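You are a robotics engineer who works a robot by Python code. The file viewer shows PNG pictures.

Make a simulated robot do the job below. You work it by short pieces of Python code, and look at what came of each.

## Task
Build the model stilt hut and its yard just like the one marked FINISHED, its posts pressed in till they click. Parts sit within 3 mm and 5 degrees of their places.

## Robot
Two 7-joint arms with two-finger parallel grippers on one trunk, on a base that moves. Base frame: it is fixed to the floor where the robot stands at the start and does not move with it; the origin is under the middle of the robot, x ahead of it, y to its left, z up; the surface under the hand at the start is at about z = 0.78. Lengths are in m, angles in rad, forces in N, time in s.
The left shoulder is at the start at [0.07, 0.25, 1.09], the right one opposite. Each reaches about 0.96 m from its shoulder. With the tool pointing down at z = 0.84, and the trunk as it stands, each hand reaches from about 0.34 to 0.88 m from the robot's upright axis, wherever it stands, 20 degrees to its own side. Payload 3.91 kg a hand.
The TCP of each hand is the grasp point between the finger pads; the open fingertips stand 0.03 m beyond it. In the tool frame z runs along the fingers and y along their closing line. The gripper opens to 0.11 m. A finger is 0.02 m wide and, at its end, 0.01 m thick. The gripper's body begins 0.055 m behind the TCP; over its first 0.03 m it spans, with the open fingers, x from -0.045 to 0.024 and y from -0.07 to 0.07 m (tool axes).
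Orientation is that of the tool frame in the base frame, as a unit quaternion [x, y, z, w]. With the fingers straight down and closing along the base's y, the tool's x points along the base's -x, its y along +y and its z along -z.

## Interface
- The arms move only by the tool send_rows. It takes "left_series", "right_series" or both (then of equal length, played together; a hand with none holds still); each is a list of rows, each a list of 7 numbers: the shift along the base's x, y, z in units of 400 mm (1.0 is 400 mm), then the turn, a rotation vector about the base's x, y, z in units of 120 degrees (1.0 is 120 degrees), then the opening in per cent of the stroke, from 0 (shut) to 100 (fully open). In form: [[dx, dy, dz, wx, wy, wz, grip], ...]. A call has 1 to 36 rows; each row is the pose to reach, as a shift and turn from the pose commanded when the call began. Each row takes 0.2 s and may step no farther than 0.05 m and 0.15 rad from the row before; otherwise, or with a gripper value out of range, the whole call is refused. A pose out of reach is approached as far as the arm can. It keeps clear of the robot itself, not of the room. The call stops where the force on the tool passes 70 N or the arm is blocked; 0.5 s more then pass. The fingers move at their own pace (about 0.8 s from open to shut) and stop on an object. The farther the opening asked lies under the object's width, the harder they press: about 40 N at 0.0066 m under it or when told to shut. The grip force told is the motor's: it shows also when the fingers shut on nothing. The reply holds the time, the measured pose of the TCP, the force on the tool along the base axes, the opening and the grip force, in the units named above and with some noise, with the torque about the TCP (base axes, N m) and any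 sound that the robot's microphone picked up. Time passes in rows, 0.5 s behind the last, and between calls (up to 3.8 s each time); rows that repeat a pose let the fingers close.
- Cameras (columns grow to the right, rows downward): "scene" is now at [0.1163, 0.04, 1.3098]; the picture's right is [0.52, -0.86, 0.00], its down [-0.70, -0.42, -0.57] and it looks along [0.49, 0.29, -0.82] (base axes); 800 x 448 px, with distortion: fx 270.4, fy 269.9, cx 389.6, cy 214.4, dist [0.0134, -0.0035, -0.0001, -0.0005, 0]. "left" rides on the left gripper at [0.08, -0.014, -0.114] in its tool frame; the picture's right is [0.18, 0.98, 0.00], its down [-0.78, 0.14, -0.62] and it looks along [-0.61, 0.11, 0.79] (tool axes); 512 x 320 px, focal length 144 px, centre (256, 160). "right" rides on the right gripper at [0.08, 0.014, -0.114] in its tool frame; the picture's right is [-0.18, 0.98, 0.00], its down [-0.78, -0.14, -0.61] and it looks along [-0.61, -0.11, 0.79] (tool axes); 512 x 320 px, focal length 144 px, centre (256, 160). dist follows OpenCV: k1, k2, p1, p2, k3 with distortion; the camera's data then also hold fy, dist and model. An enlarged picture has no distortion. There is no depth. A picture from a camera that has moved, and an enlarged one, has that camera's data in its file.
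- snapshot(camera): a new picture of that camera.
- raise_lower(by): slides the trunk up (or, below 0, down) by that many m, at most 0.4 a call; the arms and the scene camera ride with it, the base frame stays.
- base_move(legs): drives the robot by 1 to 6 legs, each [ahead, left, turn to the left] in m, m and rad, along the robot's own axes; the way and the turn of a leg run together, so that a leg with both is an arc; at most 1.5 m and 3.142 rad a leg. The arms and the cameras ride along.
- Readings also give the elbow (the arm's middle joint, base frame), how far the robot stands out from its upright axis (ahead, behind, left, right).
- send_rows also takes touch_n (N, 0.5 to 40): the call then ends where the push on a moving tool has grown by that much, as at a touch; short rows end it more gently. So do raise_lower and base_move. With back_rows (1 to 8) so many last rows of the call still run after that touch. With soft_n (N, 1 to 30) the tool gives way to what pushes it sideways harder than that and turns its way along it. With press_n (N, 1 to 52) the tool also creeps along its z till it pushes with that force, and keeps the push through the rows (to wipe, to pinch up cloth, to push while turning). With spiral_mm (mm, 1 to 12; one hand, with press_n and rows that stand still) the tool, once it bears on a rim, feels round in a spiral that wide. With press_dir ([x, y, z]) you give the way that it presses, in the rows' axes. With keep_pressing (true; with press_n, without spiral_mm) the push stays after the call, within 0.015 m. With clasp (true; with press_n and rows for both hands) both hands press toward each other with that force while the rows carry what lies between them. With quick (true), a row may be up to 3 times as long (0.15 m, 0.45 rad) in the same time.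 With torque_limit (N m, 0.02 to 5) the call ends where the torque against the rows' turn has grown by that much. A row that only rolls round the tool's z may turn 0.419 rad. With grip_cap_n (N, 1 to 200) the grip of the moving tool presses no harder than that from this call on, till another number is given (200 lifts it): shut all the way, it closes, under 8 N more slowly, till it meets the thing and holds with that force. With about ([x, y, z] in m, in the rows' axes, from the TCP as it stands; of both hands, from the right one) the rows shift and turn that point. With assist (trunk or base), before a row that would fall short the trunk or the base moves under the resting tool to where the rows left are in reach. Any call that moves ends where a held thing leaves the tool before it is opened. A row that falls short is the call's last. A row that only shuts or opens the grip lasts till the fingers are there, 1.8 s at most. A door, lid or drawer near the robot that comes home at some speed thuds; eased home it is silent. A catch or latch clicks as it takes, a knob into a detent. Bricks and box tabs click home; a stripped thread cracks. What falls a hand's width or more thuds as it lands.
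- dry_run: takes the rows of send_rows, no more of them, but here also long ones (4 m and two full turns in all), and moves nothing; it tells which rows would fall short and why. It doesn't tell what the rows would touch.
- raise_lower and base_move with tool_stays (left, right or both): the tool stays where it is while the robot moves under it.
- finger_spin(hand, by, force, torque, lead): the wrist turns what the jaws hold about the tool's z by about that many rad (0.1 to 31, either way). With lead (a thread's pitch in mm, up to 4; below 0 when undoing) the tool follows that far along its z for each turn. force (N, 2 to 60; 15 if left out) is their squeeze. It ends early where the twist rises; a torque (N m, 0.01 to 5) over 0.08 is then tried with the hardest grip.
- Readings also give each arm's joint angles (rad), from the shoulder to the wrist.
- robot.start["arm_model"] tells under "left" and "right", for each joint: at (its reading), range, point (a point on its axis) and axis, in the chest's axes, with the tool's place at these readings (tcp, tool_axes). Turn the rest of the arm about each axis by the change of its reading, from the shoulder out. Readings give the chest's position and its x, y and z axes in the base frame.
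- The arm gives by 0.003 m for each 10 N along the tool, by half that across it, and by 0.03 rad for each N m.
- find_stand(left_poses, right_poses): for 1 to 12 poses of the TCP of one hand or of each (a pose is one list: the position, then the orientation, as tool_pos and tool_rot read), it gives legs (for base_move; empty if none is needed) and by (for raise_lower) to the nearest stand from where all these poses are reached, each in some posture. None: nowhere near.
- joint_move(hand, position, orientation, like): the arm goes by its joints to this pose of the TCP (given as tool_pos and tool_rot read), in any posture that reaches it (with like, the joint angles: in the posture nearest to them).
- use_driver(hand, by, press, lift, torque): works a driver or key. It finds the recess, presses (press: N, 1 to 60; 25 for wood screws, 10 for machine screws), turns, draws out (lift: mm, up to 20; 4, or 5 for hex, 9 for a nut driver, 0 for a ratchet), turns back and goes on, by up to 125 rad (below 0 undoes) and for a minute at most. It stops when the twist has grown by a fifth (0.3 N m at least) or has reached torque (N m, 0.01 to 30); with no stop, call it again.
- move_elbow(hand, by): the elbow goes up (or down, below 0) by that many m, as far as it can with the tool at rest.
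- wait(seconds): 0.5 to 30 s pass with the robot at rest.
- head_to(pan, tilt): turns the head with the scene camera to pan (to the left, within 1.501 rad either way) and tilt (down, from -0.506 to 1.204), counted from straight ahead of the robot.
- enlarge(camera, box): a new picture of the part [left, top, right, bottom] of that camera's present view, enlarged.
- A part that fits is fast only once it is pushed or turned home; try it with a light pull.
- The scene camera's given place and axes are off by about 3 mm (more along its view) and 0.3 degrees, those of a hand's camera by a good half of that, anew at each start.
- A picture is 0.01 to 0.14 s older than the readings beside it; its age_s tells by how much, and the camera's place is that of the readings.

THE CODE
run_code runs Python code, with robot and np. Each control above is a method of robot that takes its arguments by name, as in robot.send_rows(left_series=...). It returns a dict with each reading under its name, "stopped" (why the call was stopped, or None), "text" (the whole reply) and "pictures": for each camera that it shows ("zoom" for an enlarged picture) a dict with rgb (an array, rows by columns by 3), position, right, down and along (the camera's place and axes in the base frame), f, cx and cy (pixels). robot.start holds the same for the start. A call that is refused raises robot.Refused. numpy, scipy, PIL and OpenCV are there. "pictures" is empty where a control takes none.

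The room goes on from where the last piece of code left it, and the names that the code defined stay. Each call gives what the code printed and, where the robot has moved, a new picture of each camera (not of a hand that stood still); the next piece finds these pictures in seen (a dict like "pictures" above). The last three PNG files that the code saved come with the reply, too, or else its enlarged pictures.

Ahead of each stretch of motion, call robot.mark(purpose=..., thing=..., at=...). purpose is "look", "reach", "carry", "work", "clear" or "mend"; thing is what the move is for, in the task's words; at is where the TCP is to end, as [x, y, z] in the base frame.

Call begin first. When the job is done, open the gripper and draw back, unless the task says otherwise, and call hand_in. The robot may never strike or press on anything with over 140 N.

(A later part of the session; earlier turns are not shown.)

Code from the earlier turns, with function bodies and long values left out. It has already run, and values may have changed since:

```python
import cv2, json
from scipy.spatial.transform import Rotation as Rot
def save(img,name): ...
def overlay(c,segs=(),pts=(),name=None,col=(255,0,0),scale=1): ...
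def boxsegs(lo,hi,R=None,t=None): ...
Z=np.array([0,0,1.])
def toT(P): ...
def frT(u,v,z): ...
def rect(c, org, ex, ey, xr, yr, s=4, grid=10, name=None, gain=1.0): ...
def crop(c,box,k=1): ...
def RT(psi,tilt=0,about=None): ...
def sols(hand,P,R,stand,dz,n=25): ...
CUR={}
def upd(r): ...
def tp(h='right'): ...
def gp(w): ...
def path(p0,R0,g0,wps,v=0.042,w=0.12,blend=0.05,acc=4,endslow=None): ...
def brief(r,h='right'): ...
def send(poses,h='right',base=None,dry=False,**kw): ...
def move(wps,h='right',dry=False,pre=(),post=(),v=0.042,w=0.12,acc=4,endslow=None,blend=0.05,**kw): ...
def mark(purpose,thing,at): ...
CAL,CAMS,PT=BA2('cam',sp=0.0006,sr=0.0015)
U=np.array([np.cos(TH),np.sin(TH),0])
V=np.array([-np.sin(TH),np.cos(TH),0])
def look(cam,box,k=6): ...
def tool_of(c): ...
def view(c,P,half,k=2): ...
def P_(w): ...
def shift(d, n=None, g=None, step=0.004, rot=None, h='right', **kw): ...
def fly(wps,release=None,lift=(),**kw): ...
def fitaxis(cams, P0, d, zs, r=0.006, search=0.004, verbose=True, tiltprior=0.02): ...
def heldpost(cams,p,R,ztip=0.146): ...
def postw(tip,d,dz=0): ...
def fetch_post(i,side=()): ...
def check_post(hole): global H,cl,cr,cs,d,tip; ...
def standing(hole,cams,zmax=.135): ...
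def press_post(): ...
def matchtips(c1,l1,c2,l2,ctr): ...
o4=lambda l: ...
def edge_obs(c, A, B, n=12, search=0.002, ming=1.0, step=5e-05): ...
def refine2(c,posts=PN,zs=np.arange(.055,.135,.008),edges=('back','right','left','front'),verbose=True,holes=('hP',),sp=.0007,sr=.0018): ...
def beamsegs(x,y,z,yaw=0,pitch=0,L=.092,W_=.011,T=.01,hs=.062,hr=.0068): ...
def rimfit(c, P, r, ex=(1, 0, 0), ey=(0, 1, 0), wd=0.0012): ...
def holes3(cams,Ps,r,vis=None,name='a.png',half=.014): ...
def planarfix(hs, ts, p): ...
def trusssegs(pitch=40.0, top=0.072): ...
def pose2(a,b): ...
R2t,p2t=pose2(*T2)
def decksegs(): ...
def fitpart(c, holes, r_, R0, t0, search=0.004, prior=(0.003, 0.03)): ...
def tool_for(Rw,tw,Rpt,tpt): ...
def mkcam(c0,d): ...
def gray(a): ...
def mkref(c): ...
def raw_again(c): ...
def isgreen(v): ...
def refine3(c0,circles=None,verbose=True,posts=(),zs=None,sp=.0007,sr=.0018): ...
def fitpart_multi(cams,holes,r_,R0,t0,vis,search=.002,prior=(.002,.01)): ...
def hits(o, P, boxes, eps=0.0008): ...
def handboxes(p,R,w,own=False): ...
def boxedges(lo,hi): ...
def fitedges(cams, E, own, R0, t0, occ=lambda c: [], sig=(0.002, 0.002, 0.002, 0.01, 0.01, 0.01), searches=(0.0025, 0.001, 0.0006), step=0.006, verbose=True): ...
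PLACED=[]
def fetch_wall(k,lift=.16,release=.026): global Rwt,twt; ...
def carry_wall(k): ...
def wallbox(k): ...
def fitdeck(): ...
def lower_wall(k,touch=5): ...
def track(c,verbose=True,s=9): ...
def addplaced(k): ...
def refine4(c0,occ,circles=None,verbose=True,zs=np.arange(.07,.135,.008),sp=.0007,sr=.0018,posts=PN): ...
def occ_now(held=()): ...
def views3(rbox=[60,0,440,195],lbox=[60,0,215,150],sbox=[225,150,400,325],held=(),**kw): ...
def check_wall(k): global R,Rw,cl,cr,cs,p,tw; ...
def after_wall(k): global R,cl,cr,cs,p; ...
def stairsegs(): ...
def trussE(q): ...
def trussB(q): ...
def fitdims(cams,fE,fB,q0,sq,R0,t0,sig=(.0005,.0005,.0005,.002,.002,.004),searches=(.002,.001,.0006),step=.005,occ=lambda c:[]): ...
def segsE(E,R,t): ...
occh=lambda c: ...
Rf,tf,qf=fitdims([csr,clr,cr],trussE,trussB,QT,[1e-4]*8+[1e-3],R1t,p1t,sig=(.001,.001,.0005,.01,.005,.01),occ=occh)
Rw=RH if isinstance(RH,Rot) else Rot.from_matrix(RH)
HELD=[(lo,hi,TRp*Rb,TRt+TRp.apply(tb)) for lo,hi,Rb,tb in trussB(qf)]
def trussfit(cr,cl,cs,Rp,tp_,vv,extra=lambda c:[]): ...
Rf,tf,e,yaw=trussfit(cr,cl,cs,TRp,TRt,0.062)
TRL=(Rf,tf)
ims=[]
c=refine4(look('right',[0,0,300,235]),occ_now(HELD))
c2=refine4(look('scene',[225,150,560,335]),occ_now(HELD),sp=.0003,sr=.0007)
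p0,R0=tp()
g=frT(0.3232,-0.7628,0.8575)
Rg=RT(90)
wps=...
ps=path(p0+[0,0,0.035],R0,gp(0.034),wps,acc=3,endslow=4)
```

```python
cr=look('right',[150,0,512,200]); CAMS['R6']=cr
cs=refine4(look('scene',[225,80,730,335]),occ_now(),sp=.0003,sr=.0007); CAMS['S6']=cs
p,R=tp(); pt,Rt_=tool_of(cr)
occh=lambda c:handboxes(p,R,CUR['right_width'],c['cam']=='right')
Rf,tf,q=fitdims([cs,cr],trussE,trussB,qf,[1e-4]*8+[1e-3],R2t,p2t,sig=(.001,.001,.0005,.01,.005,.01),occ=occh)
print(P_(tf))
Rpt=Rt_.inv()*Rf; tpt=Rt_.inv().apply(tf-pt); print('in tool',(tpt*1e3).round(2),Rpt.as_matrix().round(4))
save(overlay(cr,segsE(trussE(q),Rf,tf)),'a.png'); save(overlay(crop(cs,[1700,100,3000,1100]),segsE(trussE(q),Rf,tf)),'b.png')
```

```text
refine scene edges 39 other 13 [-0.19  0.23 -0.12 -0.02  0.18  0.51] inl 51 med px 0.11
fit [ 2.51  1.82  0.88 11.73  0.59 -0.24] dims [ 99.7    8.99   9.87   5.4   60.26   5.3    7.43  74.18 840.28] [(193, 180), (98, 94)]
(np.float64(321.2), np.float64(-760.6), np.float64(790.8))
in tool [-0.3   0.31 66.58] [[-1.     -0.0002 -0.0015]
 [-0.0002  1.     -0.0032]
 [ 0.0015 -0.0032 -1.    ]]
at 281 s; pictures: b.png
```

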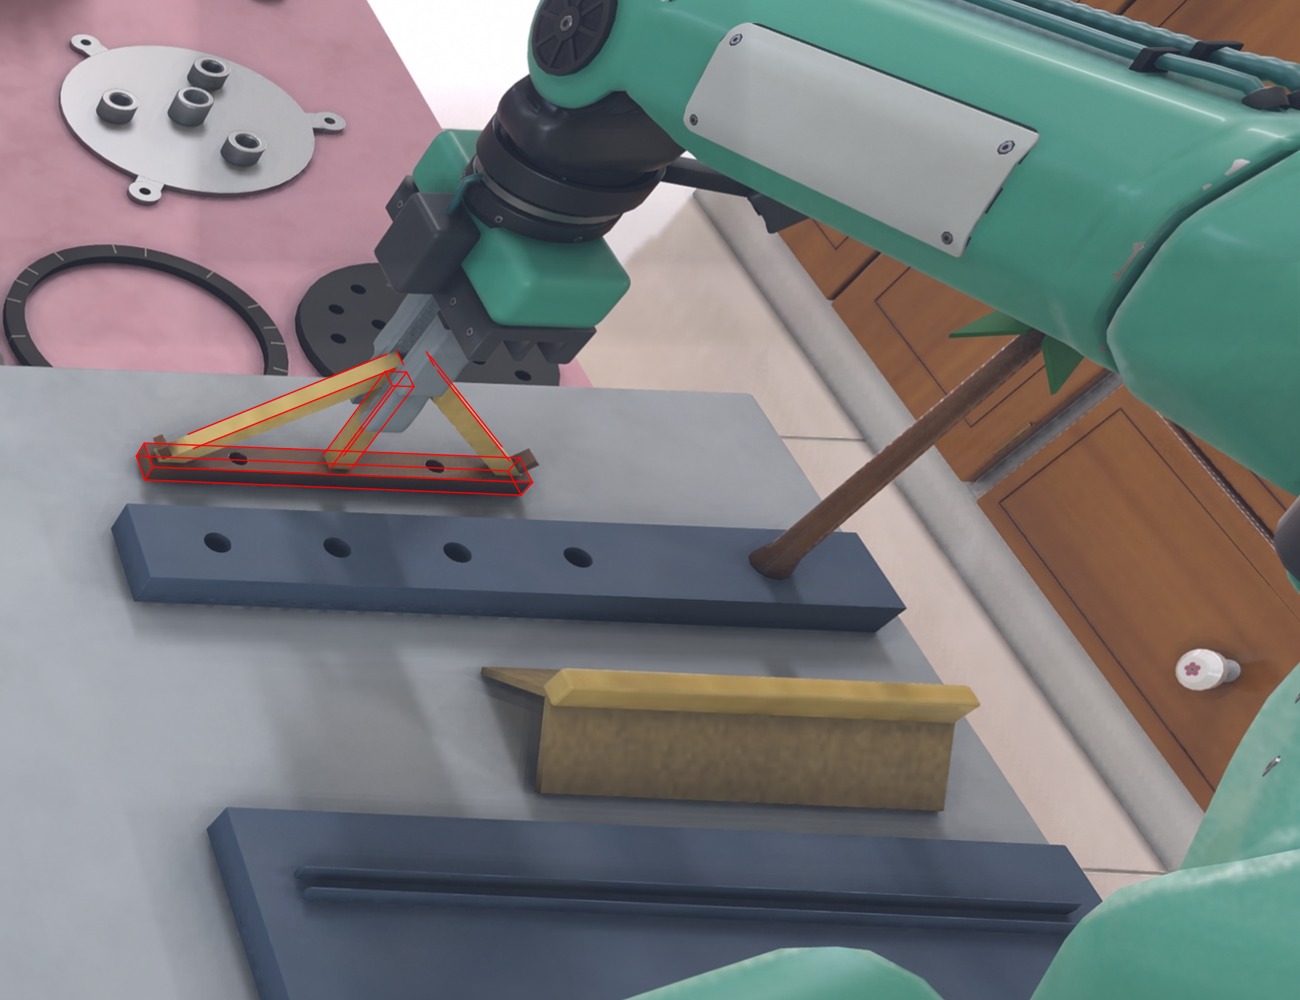

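```python
TRp,TRt=Rpt,tpt
Rw2=Rw if (TRp.as_matrix()[0,0]<0) else Rw*Rot.from_euler('z',np.pi)
ph,Rh=tool_for(Rw2,frT(0,-0.062,0.978),TRp,TRt); print(P_(ph))
p0,R0=tp()
mark('carry','roof truss',ph)
r=fly([(p0+[0,0,0.09],R0,0,0.06),(frT(0.05,-0.30,1.075),Rh,0,0.12),(ph+[0,0,0.025],Rh,0,0.03),(ph,Rh,0)],endslow=4)
HELD=[(lo,hi,TRp*Rb,TRt+TRp.apply(tb)) for lo,hi,Rb,tb in trussB(qf)]
TLB=[(lo,hi,TRL[0]*Rb,TRL[1]+TRL[0].apply(tb)) for lo,hi,Rb,tb in trussB(qf)]
PLACED+=TLB
cr,cl,cs=views3(rbox=[100,0,440,195],lbox=[40,0,215,170],sbox=[200,130,400,325],held=HELD)
Rf,tf,e,yaw=trussfit(cr,cl,cs,TRp,TRt,-0.062,extra=lambda c:TLB)
save(cr['rgb'],'b.png')
```

```text
(np.float64(-0.4), np.float64(-62.1), np.float64(1044.6))
24 rows: every row is in reach
t 286.8 stopped None | T [  -0.2  -63.1 1043.9] psi -0.31 zdir [ 0.005  -0.0105 -0.9999] | F [-0.5, 0.4, -1.4] M [-0.05, -0.03, -0.01] w 0.0093 gf 39.7
   q [1.484, 0.278, -1.428, 1.871, 1.522, -1.719, 1.937] elbow [ 107. -416. 1188.] ["right joints allow a turn about the tool's z of: [1.047, -4.887]"]
refine right edges 31 other 2 [-0.44 -0.31  0.6  -0.95  0.97  0.56] inl 33 med px 0.05
refine left edges 12 other 7 [-0.15 -0.63 -0.12  0.84 -0.24 -0.64] inl 19 med px 0.11
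refine scene edges 39 other 9 [-0.11  0.33 -0.29  0.19  0.36  0.28] inl 46 med px 0.12
fit [-0.   -0.39 -0.24 -0.74  1.84  0.74] dims [ 99.69   8.88   9.86   5.47  60.25   4.93   7.44  74.38 840.05] [(128, 126), (181, 169), (98, 64)]
truss [ -0.29 -63.66 977.41] rot mrad [-9.  -1.3 -4.6]
  hole [-52.28 -63.43 977.34] scene None
  hole [-52.28 -63.43 977.34] left (array([-52.38, -63.19, 977.34]), np.float64(4.57), np.float64(0.08))
  hole [ 51.71 -63.9  977.48] scene (array([ 51.67, -64.03, 977.48]), np.float64(4.48), np.float64(0.09))
  hole [ 51.71 -63.9  977.48] left (array([ 51.78, -63.82, 977.48]), np.float64(4.63), np.float64(0.04))
fix mm [0.27 1.76] yaw mrad 4.6
at 287 s; pictures: scene, right, a.png
```

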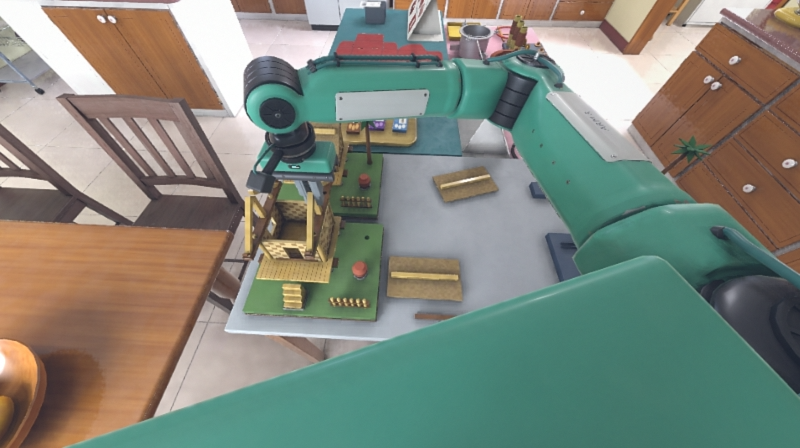

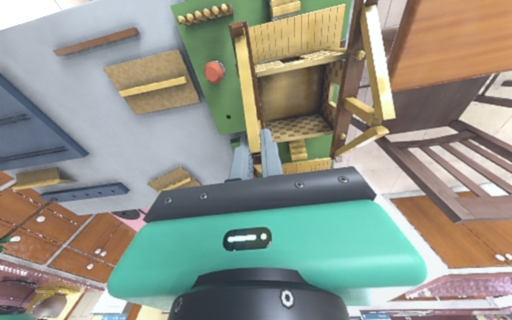

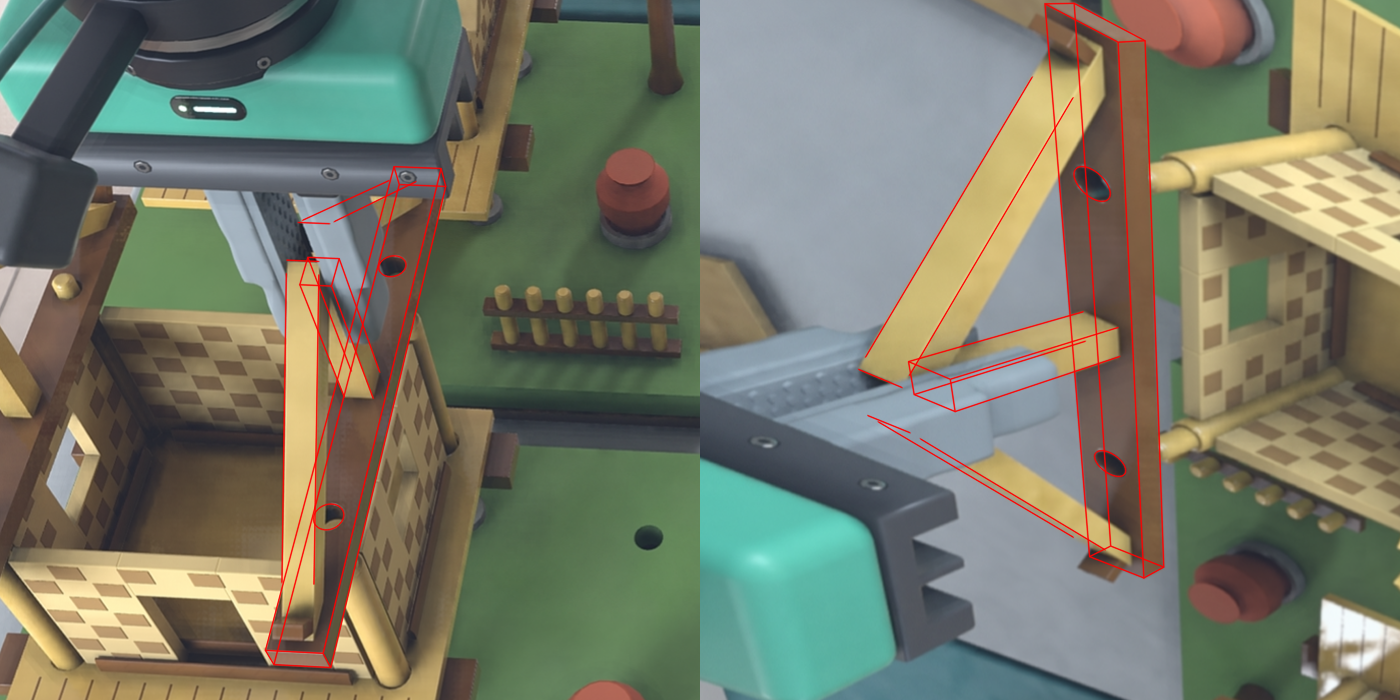

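```python
p,R=tp()
mark('carry','roof truss',p+e[0]*U+e[1]*V-0.0225*Z)
ev=e[1]-0.007*0.077
r=shift([[e[0],ev,-0.004],[e[0],ev,-0.026]],step=0.004,rot=yaw*Z+0.007*U,touch_n=6)
cr,cl,cs=views3(rbox=[20,0,440,215],lbox=[40,0,215,170],sbox=[200,130,480,335],held=HELD)
Rf,tf,e,yaw=trussfit(cr,cl,cs,TRp,TRt,-0.062,extra=lambda c:TLB)
save(cr['rgb'],'b.png')
```

```text
t 289.1 stopped stopped in row 8 (right hand): the force on the tool changed by as much as was asked; the commanded pose now lies on the row's line, as far along as the tool got | T [  -1.3  -61.3 1022.7] psi 0.27 zdir [ 0.0036 -0.0043 -1.    ] | F [-0.8, -0.2, -0.3] M [-0.01, 0.03, 0.01] w 0.0093 gf 39.7
   q [1.45, 0.281, -1.45, 1.871, 1.478, -1.689, 1.923] elbow [ 104. -417. 1172.] ["right joints allow a turn about the tool's z of: [1.047, -4.887]", "stopped in row 8 (right hand): the force on the tool changed by as much as was asked; the commanded pose now lies on the row's line, as far along as the tool got"]
refine right edges 30 other 4 [-0.09  0.41 -0.41  0.42 -1.23  0.68] inl 33 med px 0.07
refine left edges 14 other 5 [-0.03 -0.15 -0.28  0.56 -0.38 -1.92] inl 19 med px 0.17
refine scene edges 39 other 6 [-0.1   0.22 -0.17  0.19  0.33  0.38] inl 45 med px 0.1
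fit [ 0.3  -0.54 -0.48 -2.07  3.02 -0.03] dims [ 99.76   8.88   9.9    5.47  60.26   4.96   7.44  74.25 839.95] [(124, 116), (178, 172), (95, 66)]
truss [ -0.14 -61.68 954.83] rot mrad [-3.3 -0.7  4.5]
  hole [-52.14 -61.92 954.79] scene None
  hole [-52.14 -61.92 954.79] left None
  hole [ 51.86 -61.45 954.86] scene None
  hole [ 51.86 -61.45 954.86] left None
fix mm [ 0.14 -0.28] yaw mrad -4.5
at 289 s; pictures: scene, right, a.png
```

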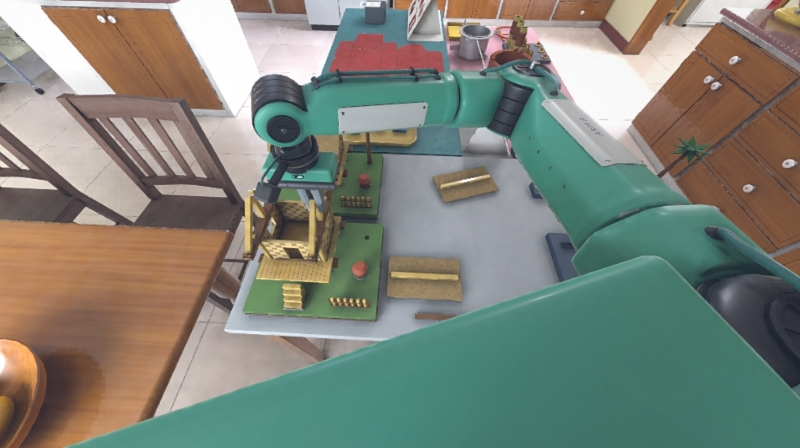

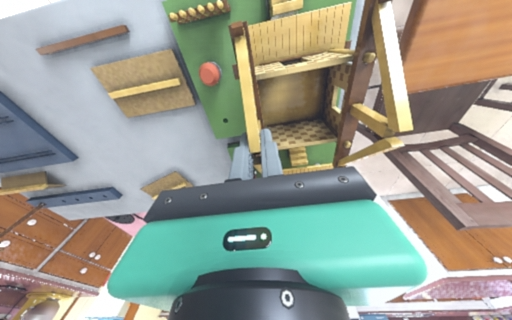

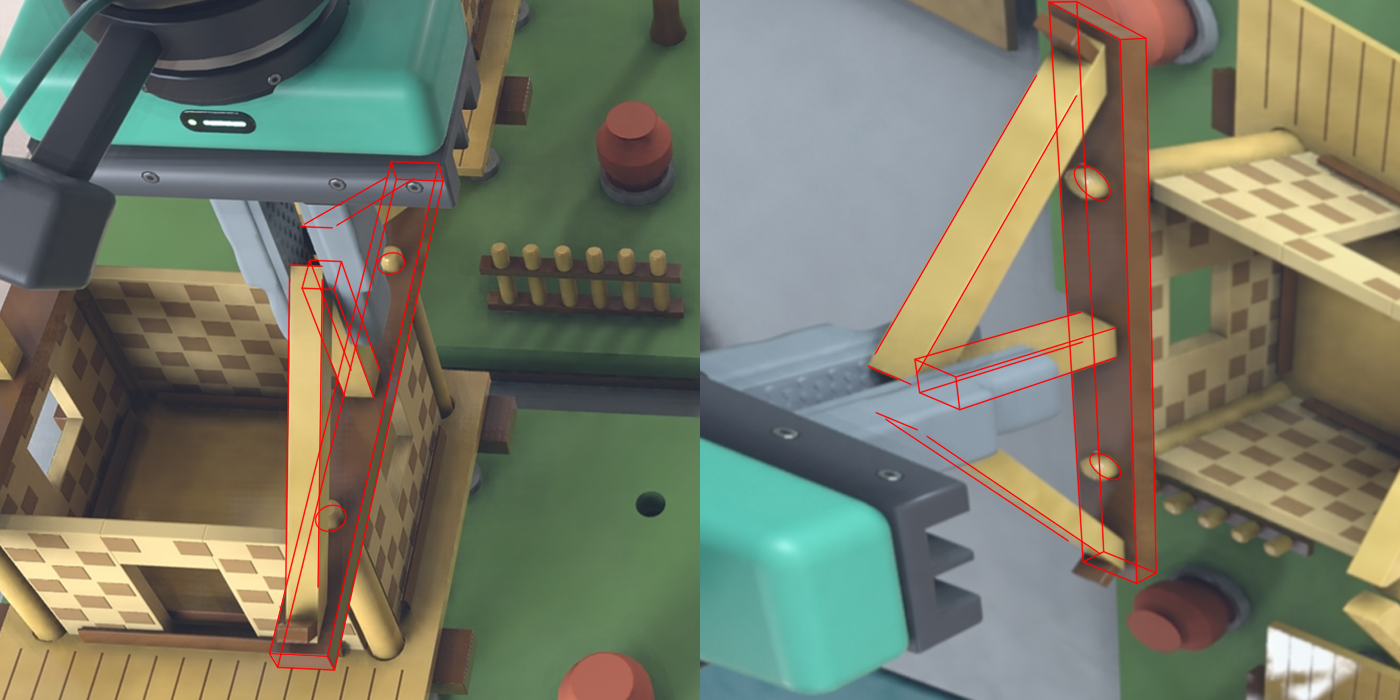

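```python
TRR=(Rf,tf); CAMS['R7'],CAMS['L7'],CAMS['S7']=cr,cl,cs
TRB=[(lo,hi,TRR[0]*Rb,TRR[1]+TRR[0].apply(tb)) for lo,hi,Rb,tb in trussB(qf)]
ims=[]
for k in ['R7','R5','S6','L3','S2','L2','S0','L0']:
    a=rect(CAMS[k],frT(0,0,.790),-V,U,(250,490),(-165,-125),s=6,grid=10); cv2.putText(a,k,(30,40),0,1,(255,255,255),2); ims.append(a)
save(np.vstack(ims[:4]),'a.png'); save(np.vstack(ims[4:]),'b.png'); save(cr['rgb'],'c.png')
```

```text
at 289 s; pictures: a.png, b.png
```

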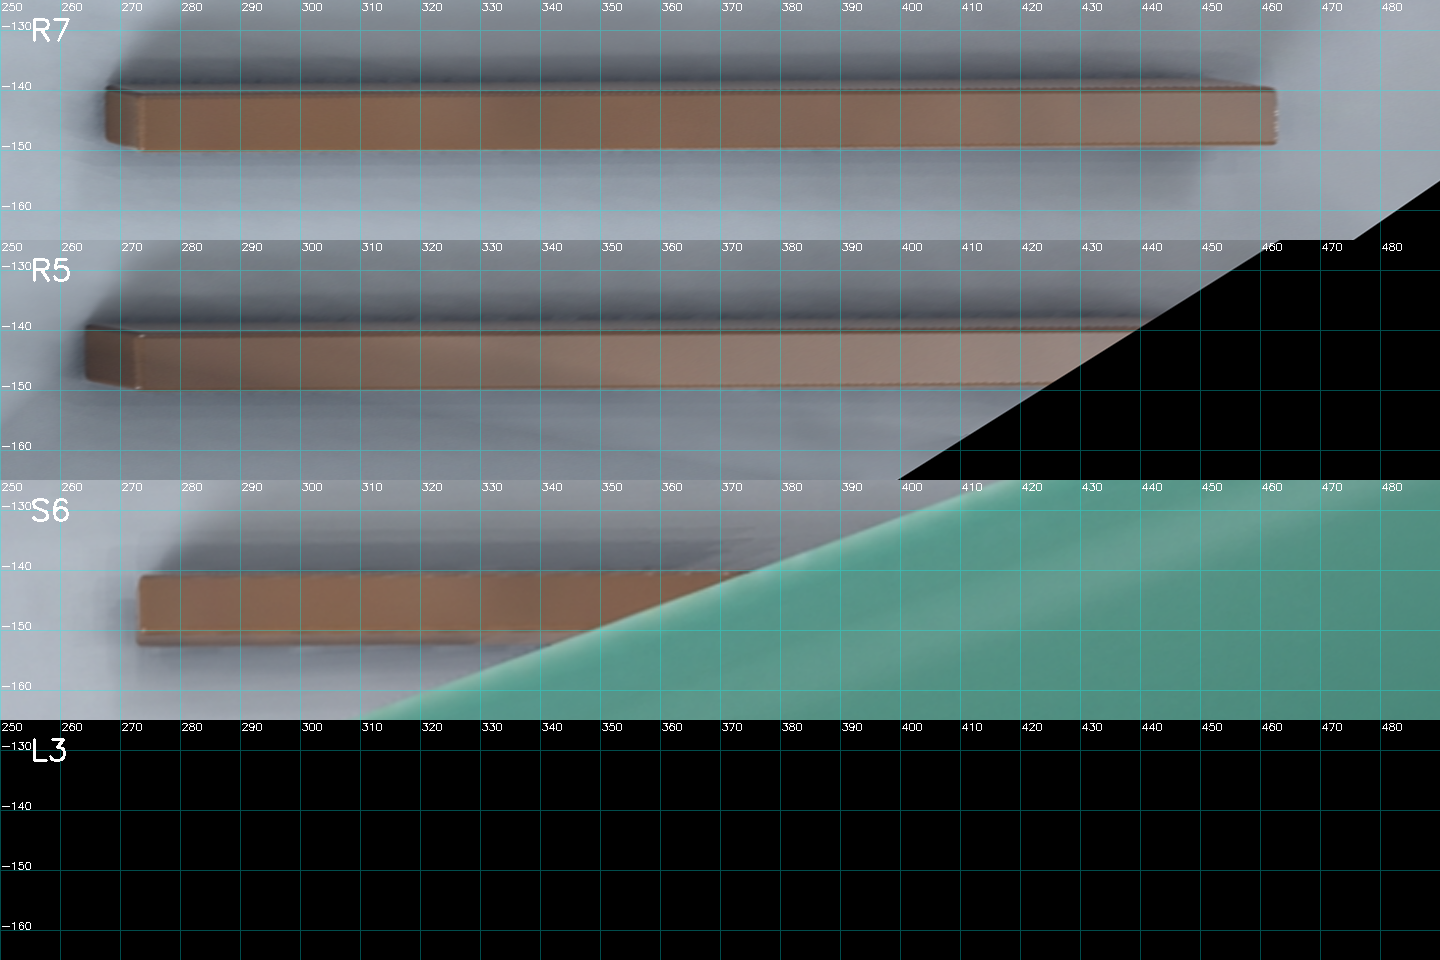

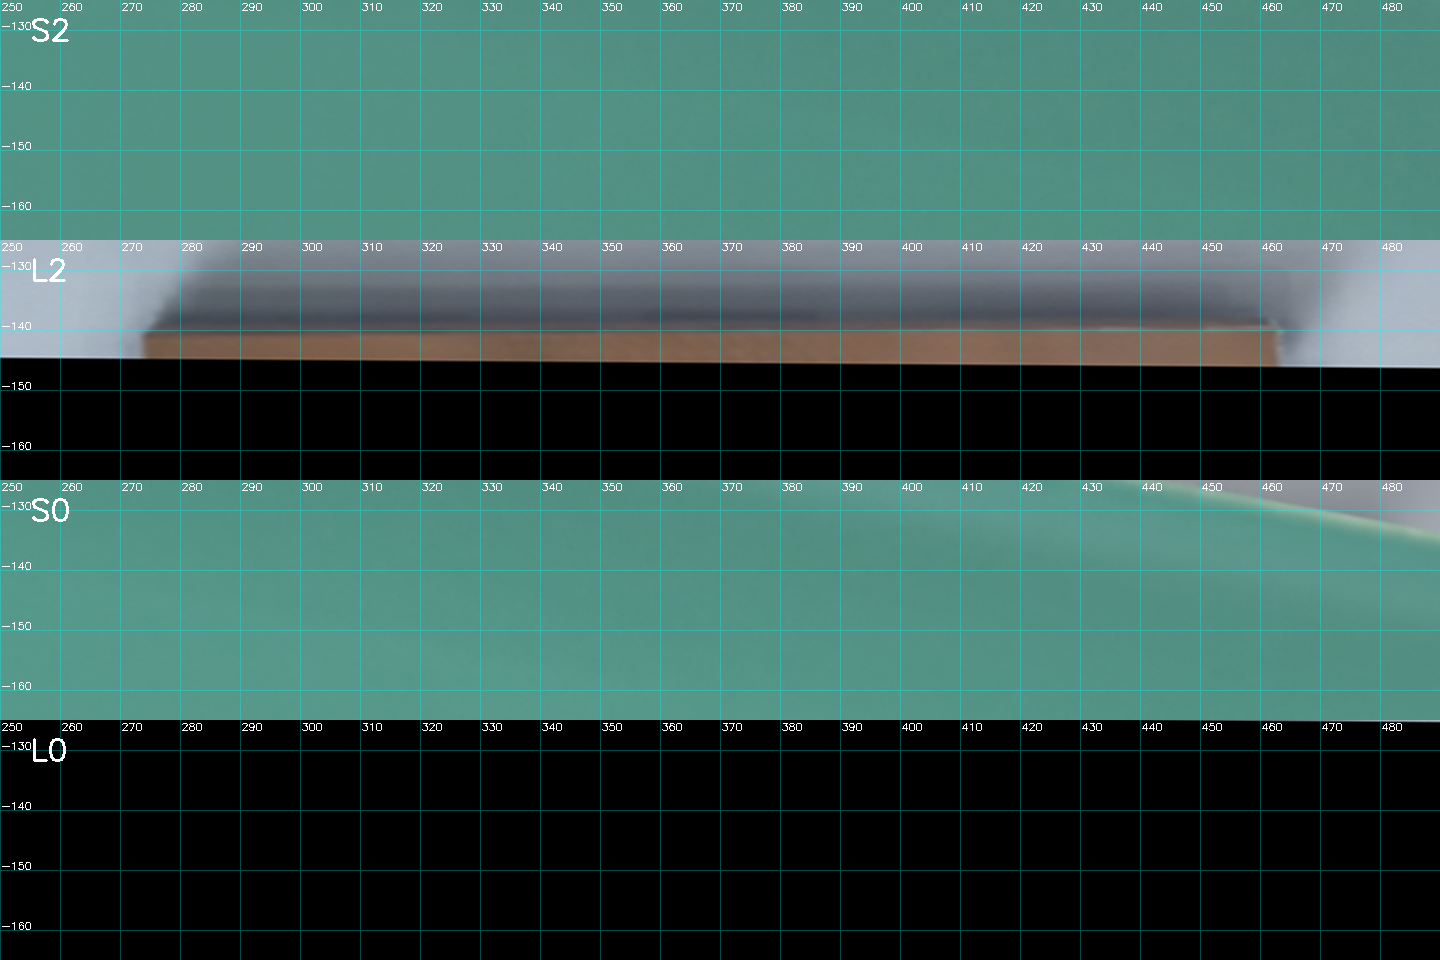

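```python
print(CUR['trunk travel left (down, up)'],CUR['robot x, y, heading'],CUR['stands out'],P_(np.array(CUR['chest position'])))
am=robot.start['arm_model']['right']; print(am)
def pose7(p,R): return [float(x) for x in np.r_[p,R.as_quat()]]
gP=frT(-0.1448,-0.3678,0.8125)
for psi in (90.3,-89.7):
    print(psi,robot.find_stand(right_poses=[pose7(gP,RT(psi)),pose7(gP+[0,0,.2],RT(psi)),pose7(frT(0,0,1.05),RT(psi))])['text'])
    print(psi,robot.find_stand(left_poses=[pose7(gP,RT(psi)),pose7(gP+[0,0,.2],RT(psi)),pose7(frT(0,0,1.05),RT(psi))])['text'])
```

```text
[-0.652, 0.288] [-0.0917, 0.4315, 0.536] [0.534, 0.29, 0.715, 0.403] (np.float64(-437.6), np.float64(-248.3), np.float64(1216.0))
{'at': [1.48929, -0.04311, -1.09991, 1.36432, 1.37514, -2.01289, 1.34251], 'range': [[-1.15192, 2.96706], [-0.40143, 2.56563], [-2.56563, 2.56563], [0.03491, 2.51327], [-2.86234, 2.86234], [-2.00713, 2.00713], [-3.00197, 3.00197]], 'point': [[0.0662, -0.1767, 0.0002], [0.0662, -0.2523, 0.0], [0.1857, -0.2471, -0.0093], [0.4646, -0.2171, -0.0219], [0.5079, -0.1158, 0.0258], [0.5585, 0.1054, 0.1344], [0.5589, 0.1056, 0.0794]], 'axis': [[0.0, -1.0, -0.0021], [-0.0779, 0.0021, -0.997], [0.996, 0.0433, -0.0777], [0.0889, -0.4551, 0.886], [0.2013, 0.8794, 0.4315], [0.9742, -0.2258, 0.0057], [0.0065, 0.0027, -1.0]], 'slides': [False, False, False, False, False, False, False], 'tcp': [0.5598, 0.1059, -0.0556], 'tool_axes': [[-1.0, -0.0006, -0.0065], [-0.0006, 1.0, 0.0027], [0.0065, 0.0027, -1.0]]}
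90.3 legs: [[0.0, -0.075, 0.0]]
by: 0.2
90.3 legs: [[0.0, -0.075, 0.0]]
by: 0.1
-89.7 legs: [[0.0, -0.075, 0.0]]
by: 0.2
-89.7 legs: [[-0.075, 0.0, 0.0]]
by: 0.0
at 289 s; pictures: scene
```

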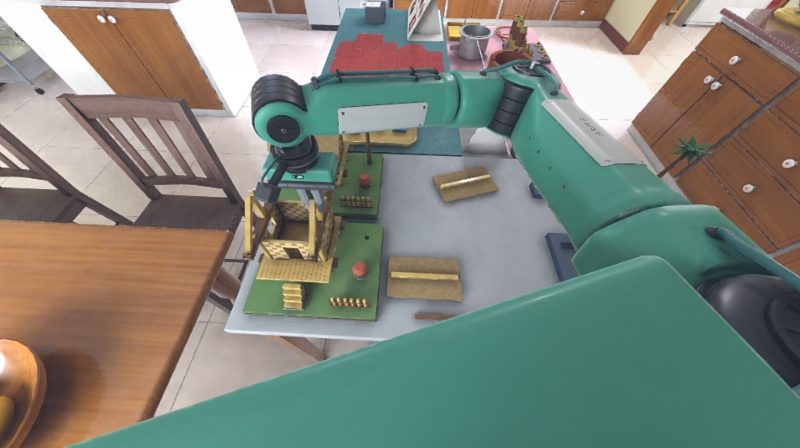

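```python
p0,R0=tp()
for psi,tl in [(90.3,0),(90.3,-20),(90.3,20),(-89.7,0)]:
    Rg=RT(psi,tl,U)
    wps=[(p0+[0,0,.08],R0,30,0.035),(frT(-0.04,-0.22,1.06),RT(psi/2),30,0.1),(gP+[0,0,.10],Rg,30,.05),(gP,Rg,30)]
    print(psi,tl,end=': '); move(wps,dry=True,acc=3)
gA=frT(-0.0515,-0.2967,0.82); Rg=RT(90)
move([(p0+[0,0,.08],R0,30,0.035),(gA+[0,0,.15],Rg,30,.05),(gA,Rg,30)],dry=True,acc=3);
```

```text
90.3 0: 19 rows: right hand would fall short: row 12, 13, 14, 15, 16, 17, 18, 19 (row 12: joint 4 at its end (1 is at the shoulder); short by 0.008 m and 0.017 rad; the last pose is in reach with the trunk moved by 0.05 m; with assist the robot looks for a place from which the rows are in reach)
90.3 -20: 20 rows: right hand would fall short: row 15, 16, 17, 18 (row 15: joint 4 at its end (1 is at the shoulder); short by 0.032 m and 0.105 rad; another posture of the arm reaches the last pose; with assist the robot looks for a place from which the rows are in reach)
90.3 20: 20 rows: right hand would fall short: row 12, 13, 14, 15, 16, 17, 18, 19, 20 (row 12: joint 4 at its end (1 is at the shoulder); short by 0.016 m and 0.052 rad; the last pose is in reach with the trunk moved by 0.05 m; with assist the robot looks for a place from which the rows are in reach)
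-89.7 0: 19 rows: right hand would fall short: row 12, 13, 14, 15, 16, 17, 18, 19 (row 12: joint 6, 7 at its end (1 is at the shoulder); short by 0.035 m and 0.122 rad; the last pose is in reach with the trunk moved by 0.05 m; with assist the robot looks for a place from which the rows are in reach)
20 rows: every row is in reach
at 289 s; pictures: scene
```

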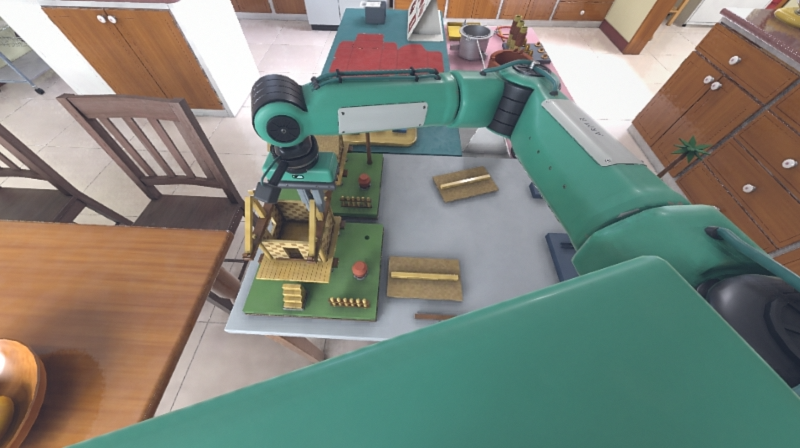

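```python
x0,y0,h0=CUR['robot x, y, heading']; dz0=CUR['chest position'][2]-1.0906; print(dz0)
a40=np.radians(40)
poses={'pole':(gP,RT(90.3)),'pole+8':(gP+[0,0,.08]+.02*U+.02*V,RT(90.3)),'poleP':(frT(0,0,1.048),RT(90)),'rA':(gA,RT(90)),
'rAP':(frT(-.075,0,1.02),RT(90,-40,V)),'rAP+':(frT(-.075-.04,0,1.02+.05),RT(90,-40,V)),'rB':(frT(.269,-.431,.82),RT(108.7)),'rBP':(frT(.075,0,1.02),RT(90,40,V)),'cap':(frT(.156,-.889,.845),RT(90)),'capP':(frT(0,0,1.09),RT(90))}
print('rAP zdir',RT(90,-40,V).as_matrix()[:,2]@U)
qn=np.array(CUR['right_joint angles'])
def best(P,R,stand,dz):
    S=sols('right',P,R,stand,dz,n=30)
    S=[s for s in S if s[1][2]<0 and s[1][4]>0 and s[1][5]<0] 
    return S[0] if S else None
for name,(ah,lf,dz) in {'now':(0,0,dz0),'+8':(0,0,dz0+.08),'+15':(0,0,dz0+.15),'back8':(-.08,0,dz0),'back6+5':(-.06,0,dz0+.05)}.items():
    st=(x0+ah*np.cos(h0)-lf*np.sin(h0),y0+ah*np.sin(h0)+lf*np.cos(h0),h0); out=[]
    for k,(P,R) in poses.items():
        b=best(P,R,st,dz); out.append(f"{k}:{'--' if b is None else round(b[0],2)}")
    print(name,' '.join(out))
```

```text
0.12539999999999996
rAP zdir 0.6427876096865394
now pole:-- pole+8:-- poleP:0.39 rA:0.22 rAP:0.15 rAP+:0.07 rB:0.73 rBP:0.11 cap:0.9 capP:0.43
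+8 pole:0.18 pole+8:-- poleP:0.43 rA:0.37 rAP:0.05 rAP+:0.03 rB:0.74 rBP:0.45 cap:0.47 capP:0.4
+15 pole:0.36 pole+8:0.2 poleP:0.52 rA:0.54 rAP:0.22 rAP+:0.1 rB:0.79 rBP:0.46 cap:0.95 capP:0.52
back8 pole:0.14 pole+8:0.08 poleP:0.47 rA:0.42 rAP:0.07 rAP+:0.09 rB:0.67 rBP:0.12 cap:0.79 capP:0.47
back6+5 pole:0.21 pole+8:0.11 poleP:0.51 rA:0.44 rAP:0.17 rAP+:0.1 rB:0.52 rBP:0.11 cap:0.98 capP:0.5
at 289 s; pictures: none, as the robot has not moved
```

```python
cl2=look('left',[0,0,512,320],2)
ims=[]
for dz in(0,.15):
    segs=boxsegs((-.1,-.095,.955-dz),(.1,.095,1.03-dz),Rw,frT(0,0,0))+[[frT(0,-.095,1.05-dz),frT(0,.095,1.05-dz)],[frT(.045,-.145,.805-dz),frT(.045,-.145,.98-dz)]]
    ims.append(overlay(cl2,segs)[:520,:640])
save(np.hstack(ims),'a.png')
```

```text
at 289 s; pictures: a.png
```

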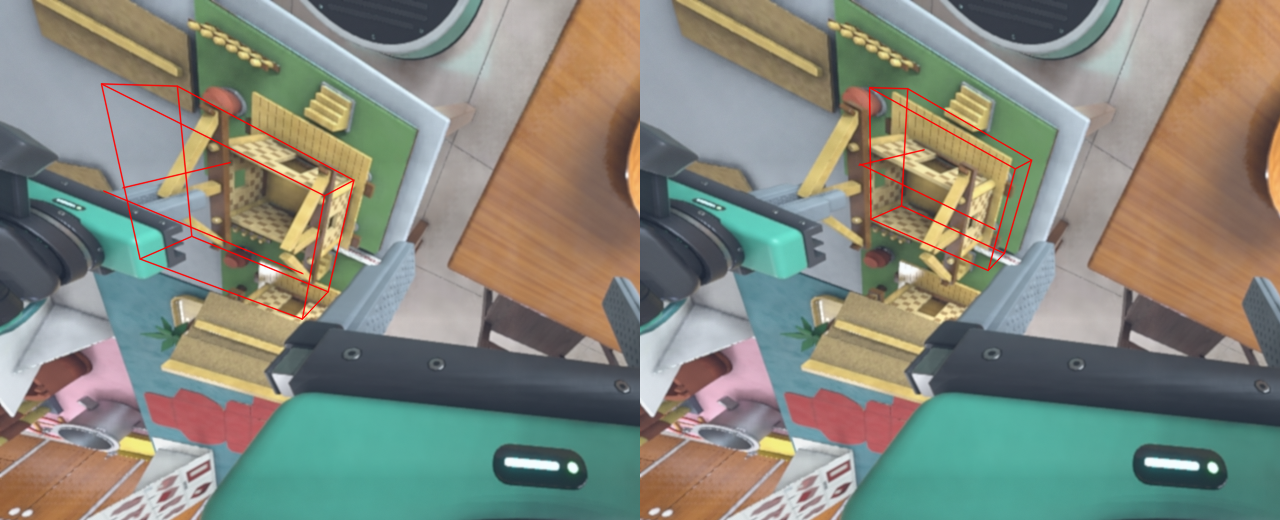

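```python
p0,R0=tp()
mark('clear','roof truss',p0+[0,0,0.15])
send([(p0,R0,gp(0.034))])
r=upd(robot.raise_lower(by=0.15)); brief(r)
PLACED+=TRB
p0,R0=tp(); Rg=RT(90.3)
wps=[(frT(-0.085,-0.29,1.00),RT(75),gp(0.034),0.10),(gP+[0,0,.06],Rg,gp(0.034),.04),(gP,Rg,gp(0.034))]
ps=path(p0,R0,gp(0.034),wps,acc=3,endslow=4); print([tuple(round(float(x)) for x in P_(p[0])) for p in ps])
move(wps,dry=True,acc=3,endslow=4);
```

```text
t 289.7 stopped None | T [  -1.3  -61.4 1021.8] psi 0.27 zdir [ 0.0036 -0.0043 -1.    ] | F [-0.5, 0.6, 0.8] M [0.01, 0.03, -0.01] w 0.0344 gf 0.1
   q [1.45, 0.281, -1.45, 1.873, 1.48, -1.691, 1.923] elbow [ 104. -418. 1172.] ["right joints allow a turn about the tool's z of: [1.047, -4.887]"]
t 292.2 stopped None | T [  -0.8  -62.4 1171.4] psi 0.27 zdir [ 0.0036 -0.0043 -1.    ] | F [0.3, 0.2, 0.3] M [-0.03, -0.01, -0.01] w 0.0344 gf 0.1
   q [1.454, 0.283, -1.449, 1.873, 1.485, -1.691, 1.923] elbow [ 106. -417. 1322.] []
[(-3, -69, 1166), (-8, -82, 1156), (-16, -102, 1141), (-23, -122, 1126), (-30, -142, 1112), (-38, -162, 1096), (-45, -182, 1082), (-52, -202, 1066), (-60, -222, 1052), (-67, -241, 1037), (-75, -262, 1020), (-86, -284, 998), (-100, -307, 969), (-114, -328, 938), (-129, -347, 906), (-141, -363, 872), (-145, -368, 842), (-145, -368, 822), (-145, -368, 812)]
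19 rows: every row is in reach
at 292 s; pictures: scene, right, left
```

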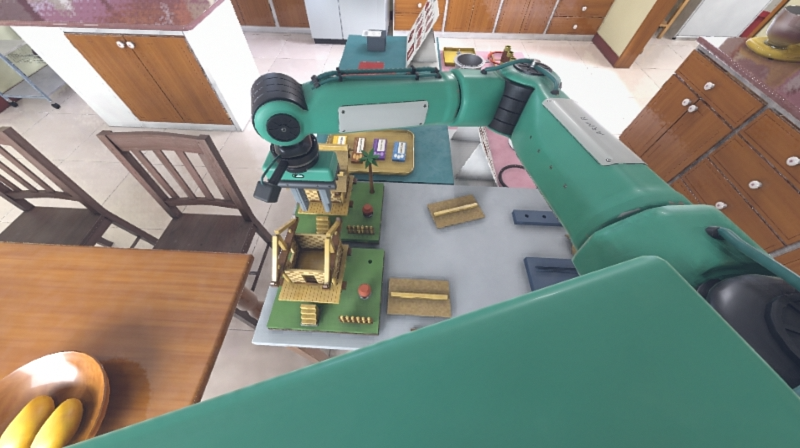

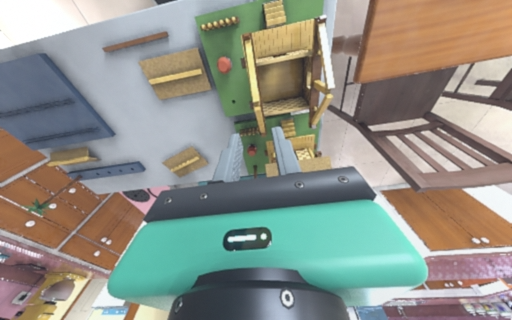

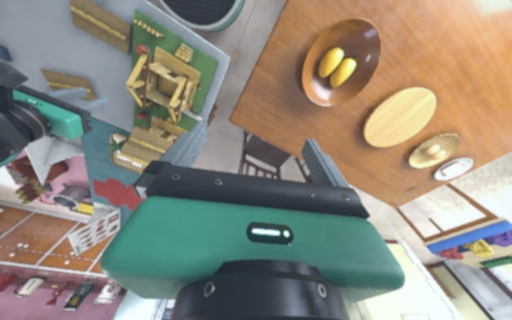

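```python
CAMS['R8']=refine4(look('right',[0,0,350,235]),occ_now())
gP=frT(-0.1448,-0.3678,0.812)
wps=[(frT(-0.085,-0.29,1.00),RT(75),gp(0.034),0.10),(gP+[0,0,.06],Rg,gp(0.034),.04),(gP,Rg,gp(0.034))]
mark('reach','ridge pole',gP)
r=fly(wps,post=[(gP,Rg,0)],endslow=4)
```

```text
refine right edges 46 other 3 [-0.87  0.16  0.7   0.06 -0.1   0.12] inl 49 med px 0.06
19 rows: every row is in reach
t 297.8 stopped None | T [-144.9 -367.   813. ] psi 90.23 zdir [-0.0054  0.0033 -1.    ] | F [0.3, 1.1, 0.4] M [0.01, -0.02, 0.01] w 0.0087 gf 39.7
   q [0.92, 0.819, -2.155, 2.152, 0.49, -1.103, 0.539] elbow [  11. -652. 1184.] ["right joints allow a turn about the tool's z of: [4.189, -3.84]"]
at 298 s; pictures: scene, right, 1834_zoom.png, 1835_zoom.png, 1836_zoom.png
```

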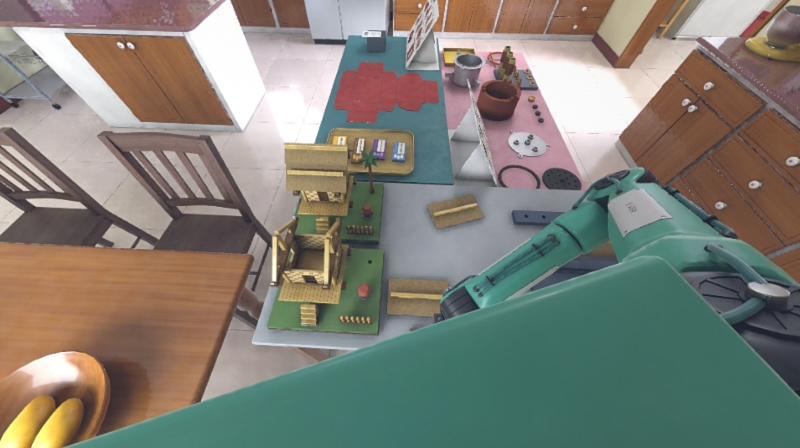

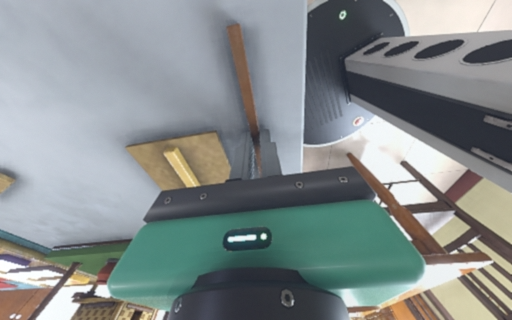

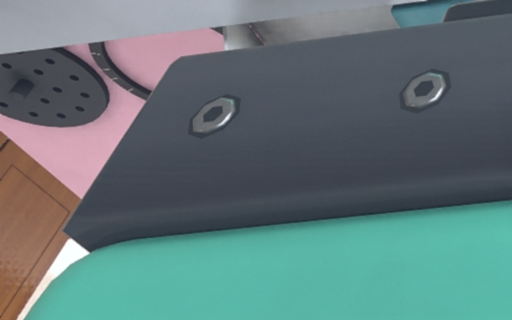

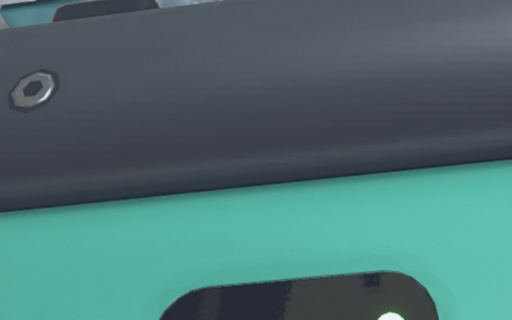

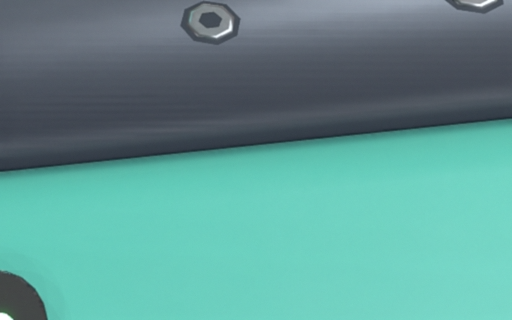

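```python
cr=look('right',[100,0,300,200]); CAMS['R9']=cr
cs=refine4(look('scene',[240,130,500,350]),occ_now(),sp=.0005,sr=.001); CAMS['S9']=cs
cl=refine4(look('left',[50,0,235,185]),occ_now()); CAMS['L9']=cl
POLE=((-.005,-.095,-.005),(.005,.095,.005))
p,R=tp(); pt,Rt_=tool_of(cr)
occh=lambda c:handboxes(p,R,CUR['right_width'],c['cam']=='right')
Rp0=Rw*Rot.from_euler('z',0.005)
Rf,tf=fitedges([cr],boxedges(*POLE),[POLE],Rp0,frT(-.1448,-.3678,.785),occh,sig=(.002,.002,.0004,.003,.01,.01))
PRp=Rt_.inv()*Rf; PRt=Rt_.inv().apply(tf-pt); print(P_(tf),(PRt*1e3).round(2),PRp.as_matrix().round(4))
save(overlay(cr,boxsegs(*POLE,Rf,tf)),'a.png')
FO=frT(.280,.020,0)-frT(0,0,0)
ims=[]
for k in ['S4','S0','S2','L0','L2','R0']:
    c=CAMS[k]
    try: a=overlay(view(c,frT(.28,-.07,1.025),.05,500),boxsegs(*POLE,Rw,frT(0,0,1.0205)+FO)); cv2.putText(a,k,(10,30),0,1,(255,255,255),2); ims.append(a)
    except Exception as ex: print(k,ex); ims.append(np.zeros((500,500,3),np.uint8))
save(np.vstack([np.hstack(ims[:3]),np.hstack(ims[3:])]),'b.png')
```

```text
refine scene edges 42 other 5 [-0.01  0.22 -0.28  0.21  0.17  0.18] inl 46 med px 0.07
refine left edges 21 other 4 [-0.06 -0.15 -0.27  0.59 -0.   -1.33] inl 24 med px 0.2
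edge fit [  0.13   0.49  -1.46   0.63 -12.11   0.36] [(47, 38)]
(np.float64(-144.7), np.float64(-367.3), np.float64(783.5)) [-0.54 -0.41 28.77] [[-0.0007 -1.     -0.0022]
 [-0.9999  0.0007  0.0171]
 [-0.0171  0.0022 -0.9999]]
at 298 s; pictures: a.png, b.png
```

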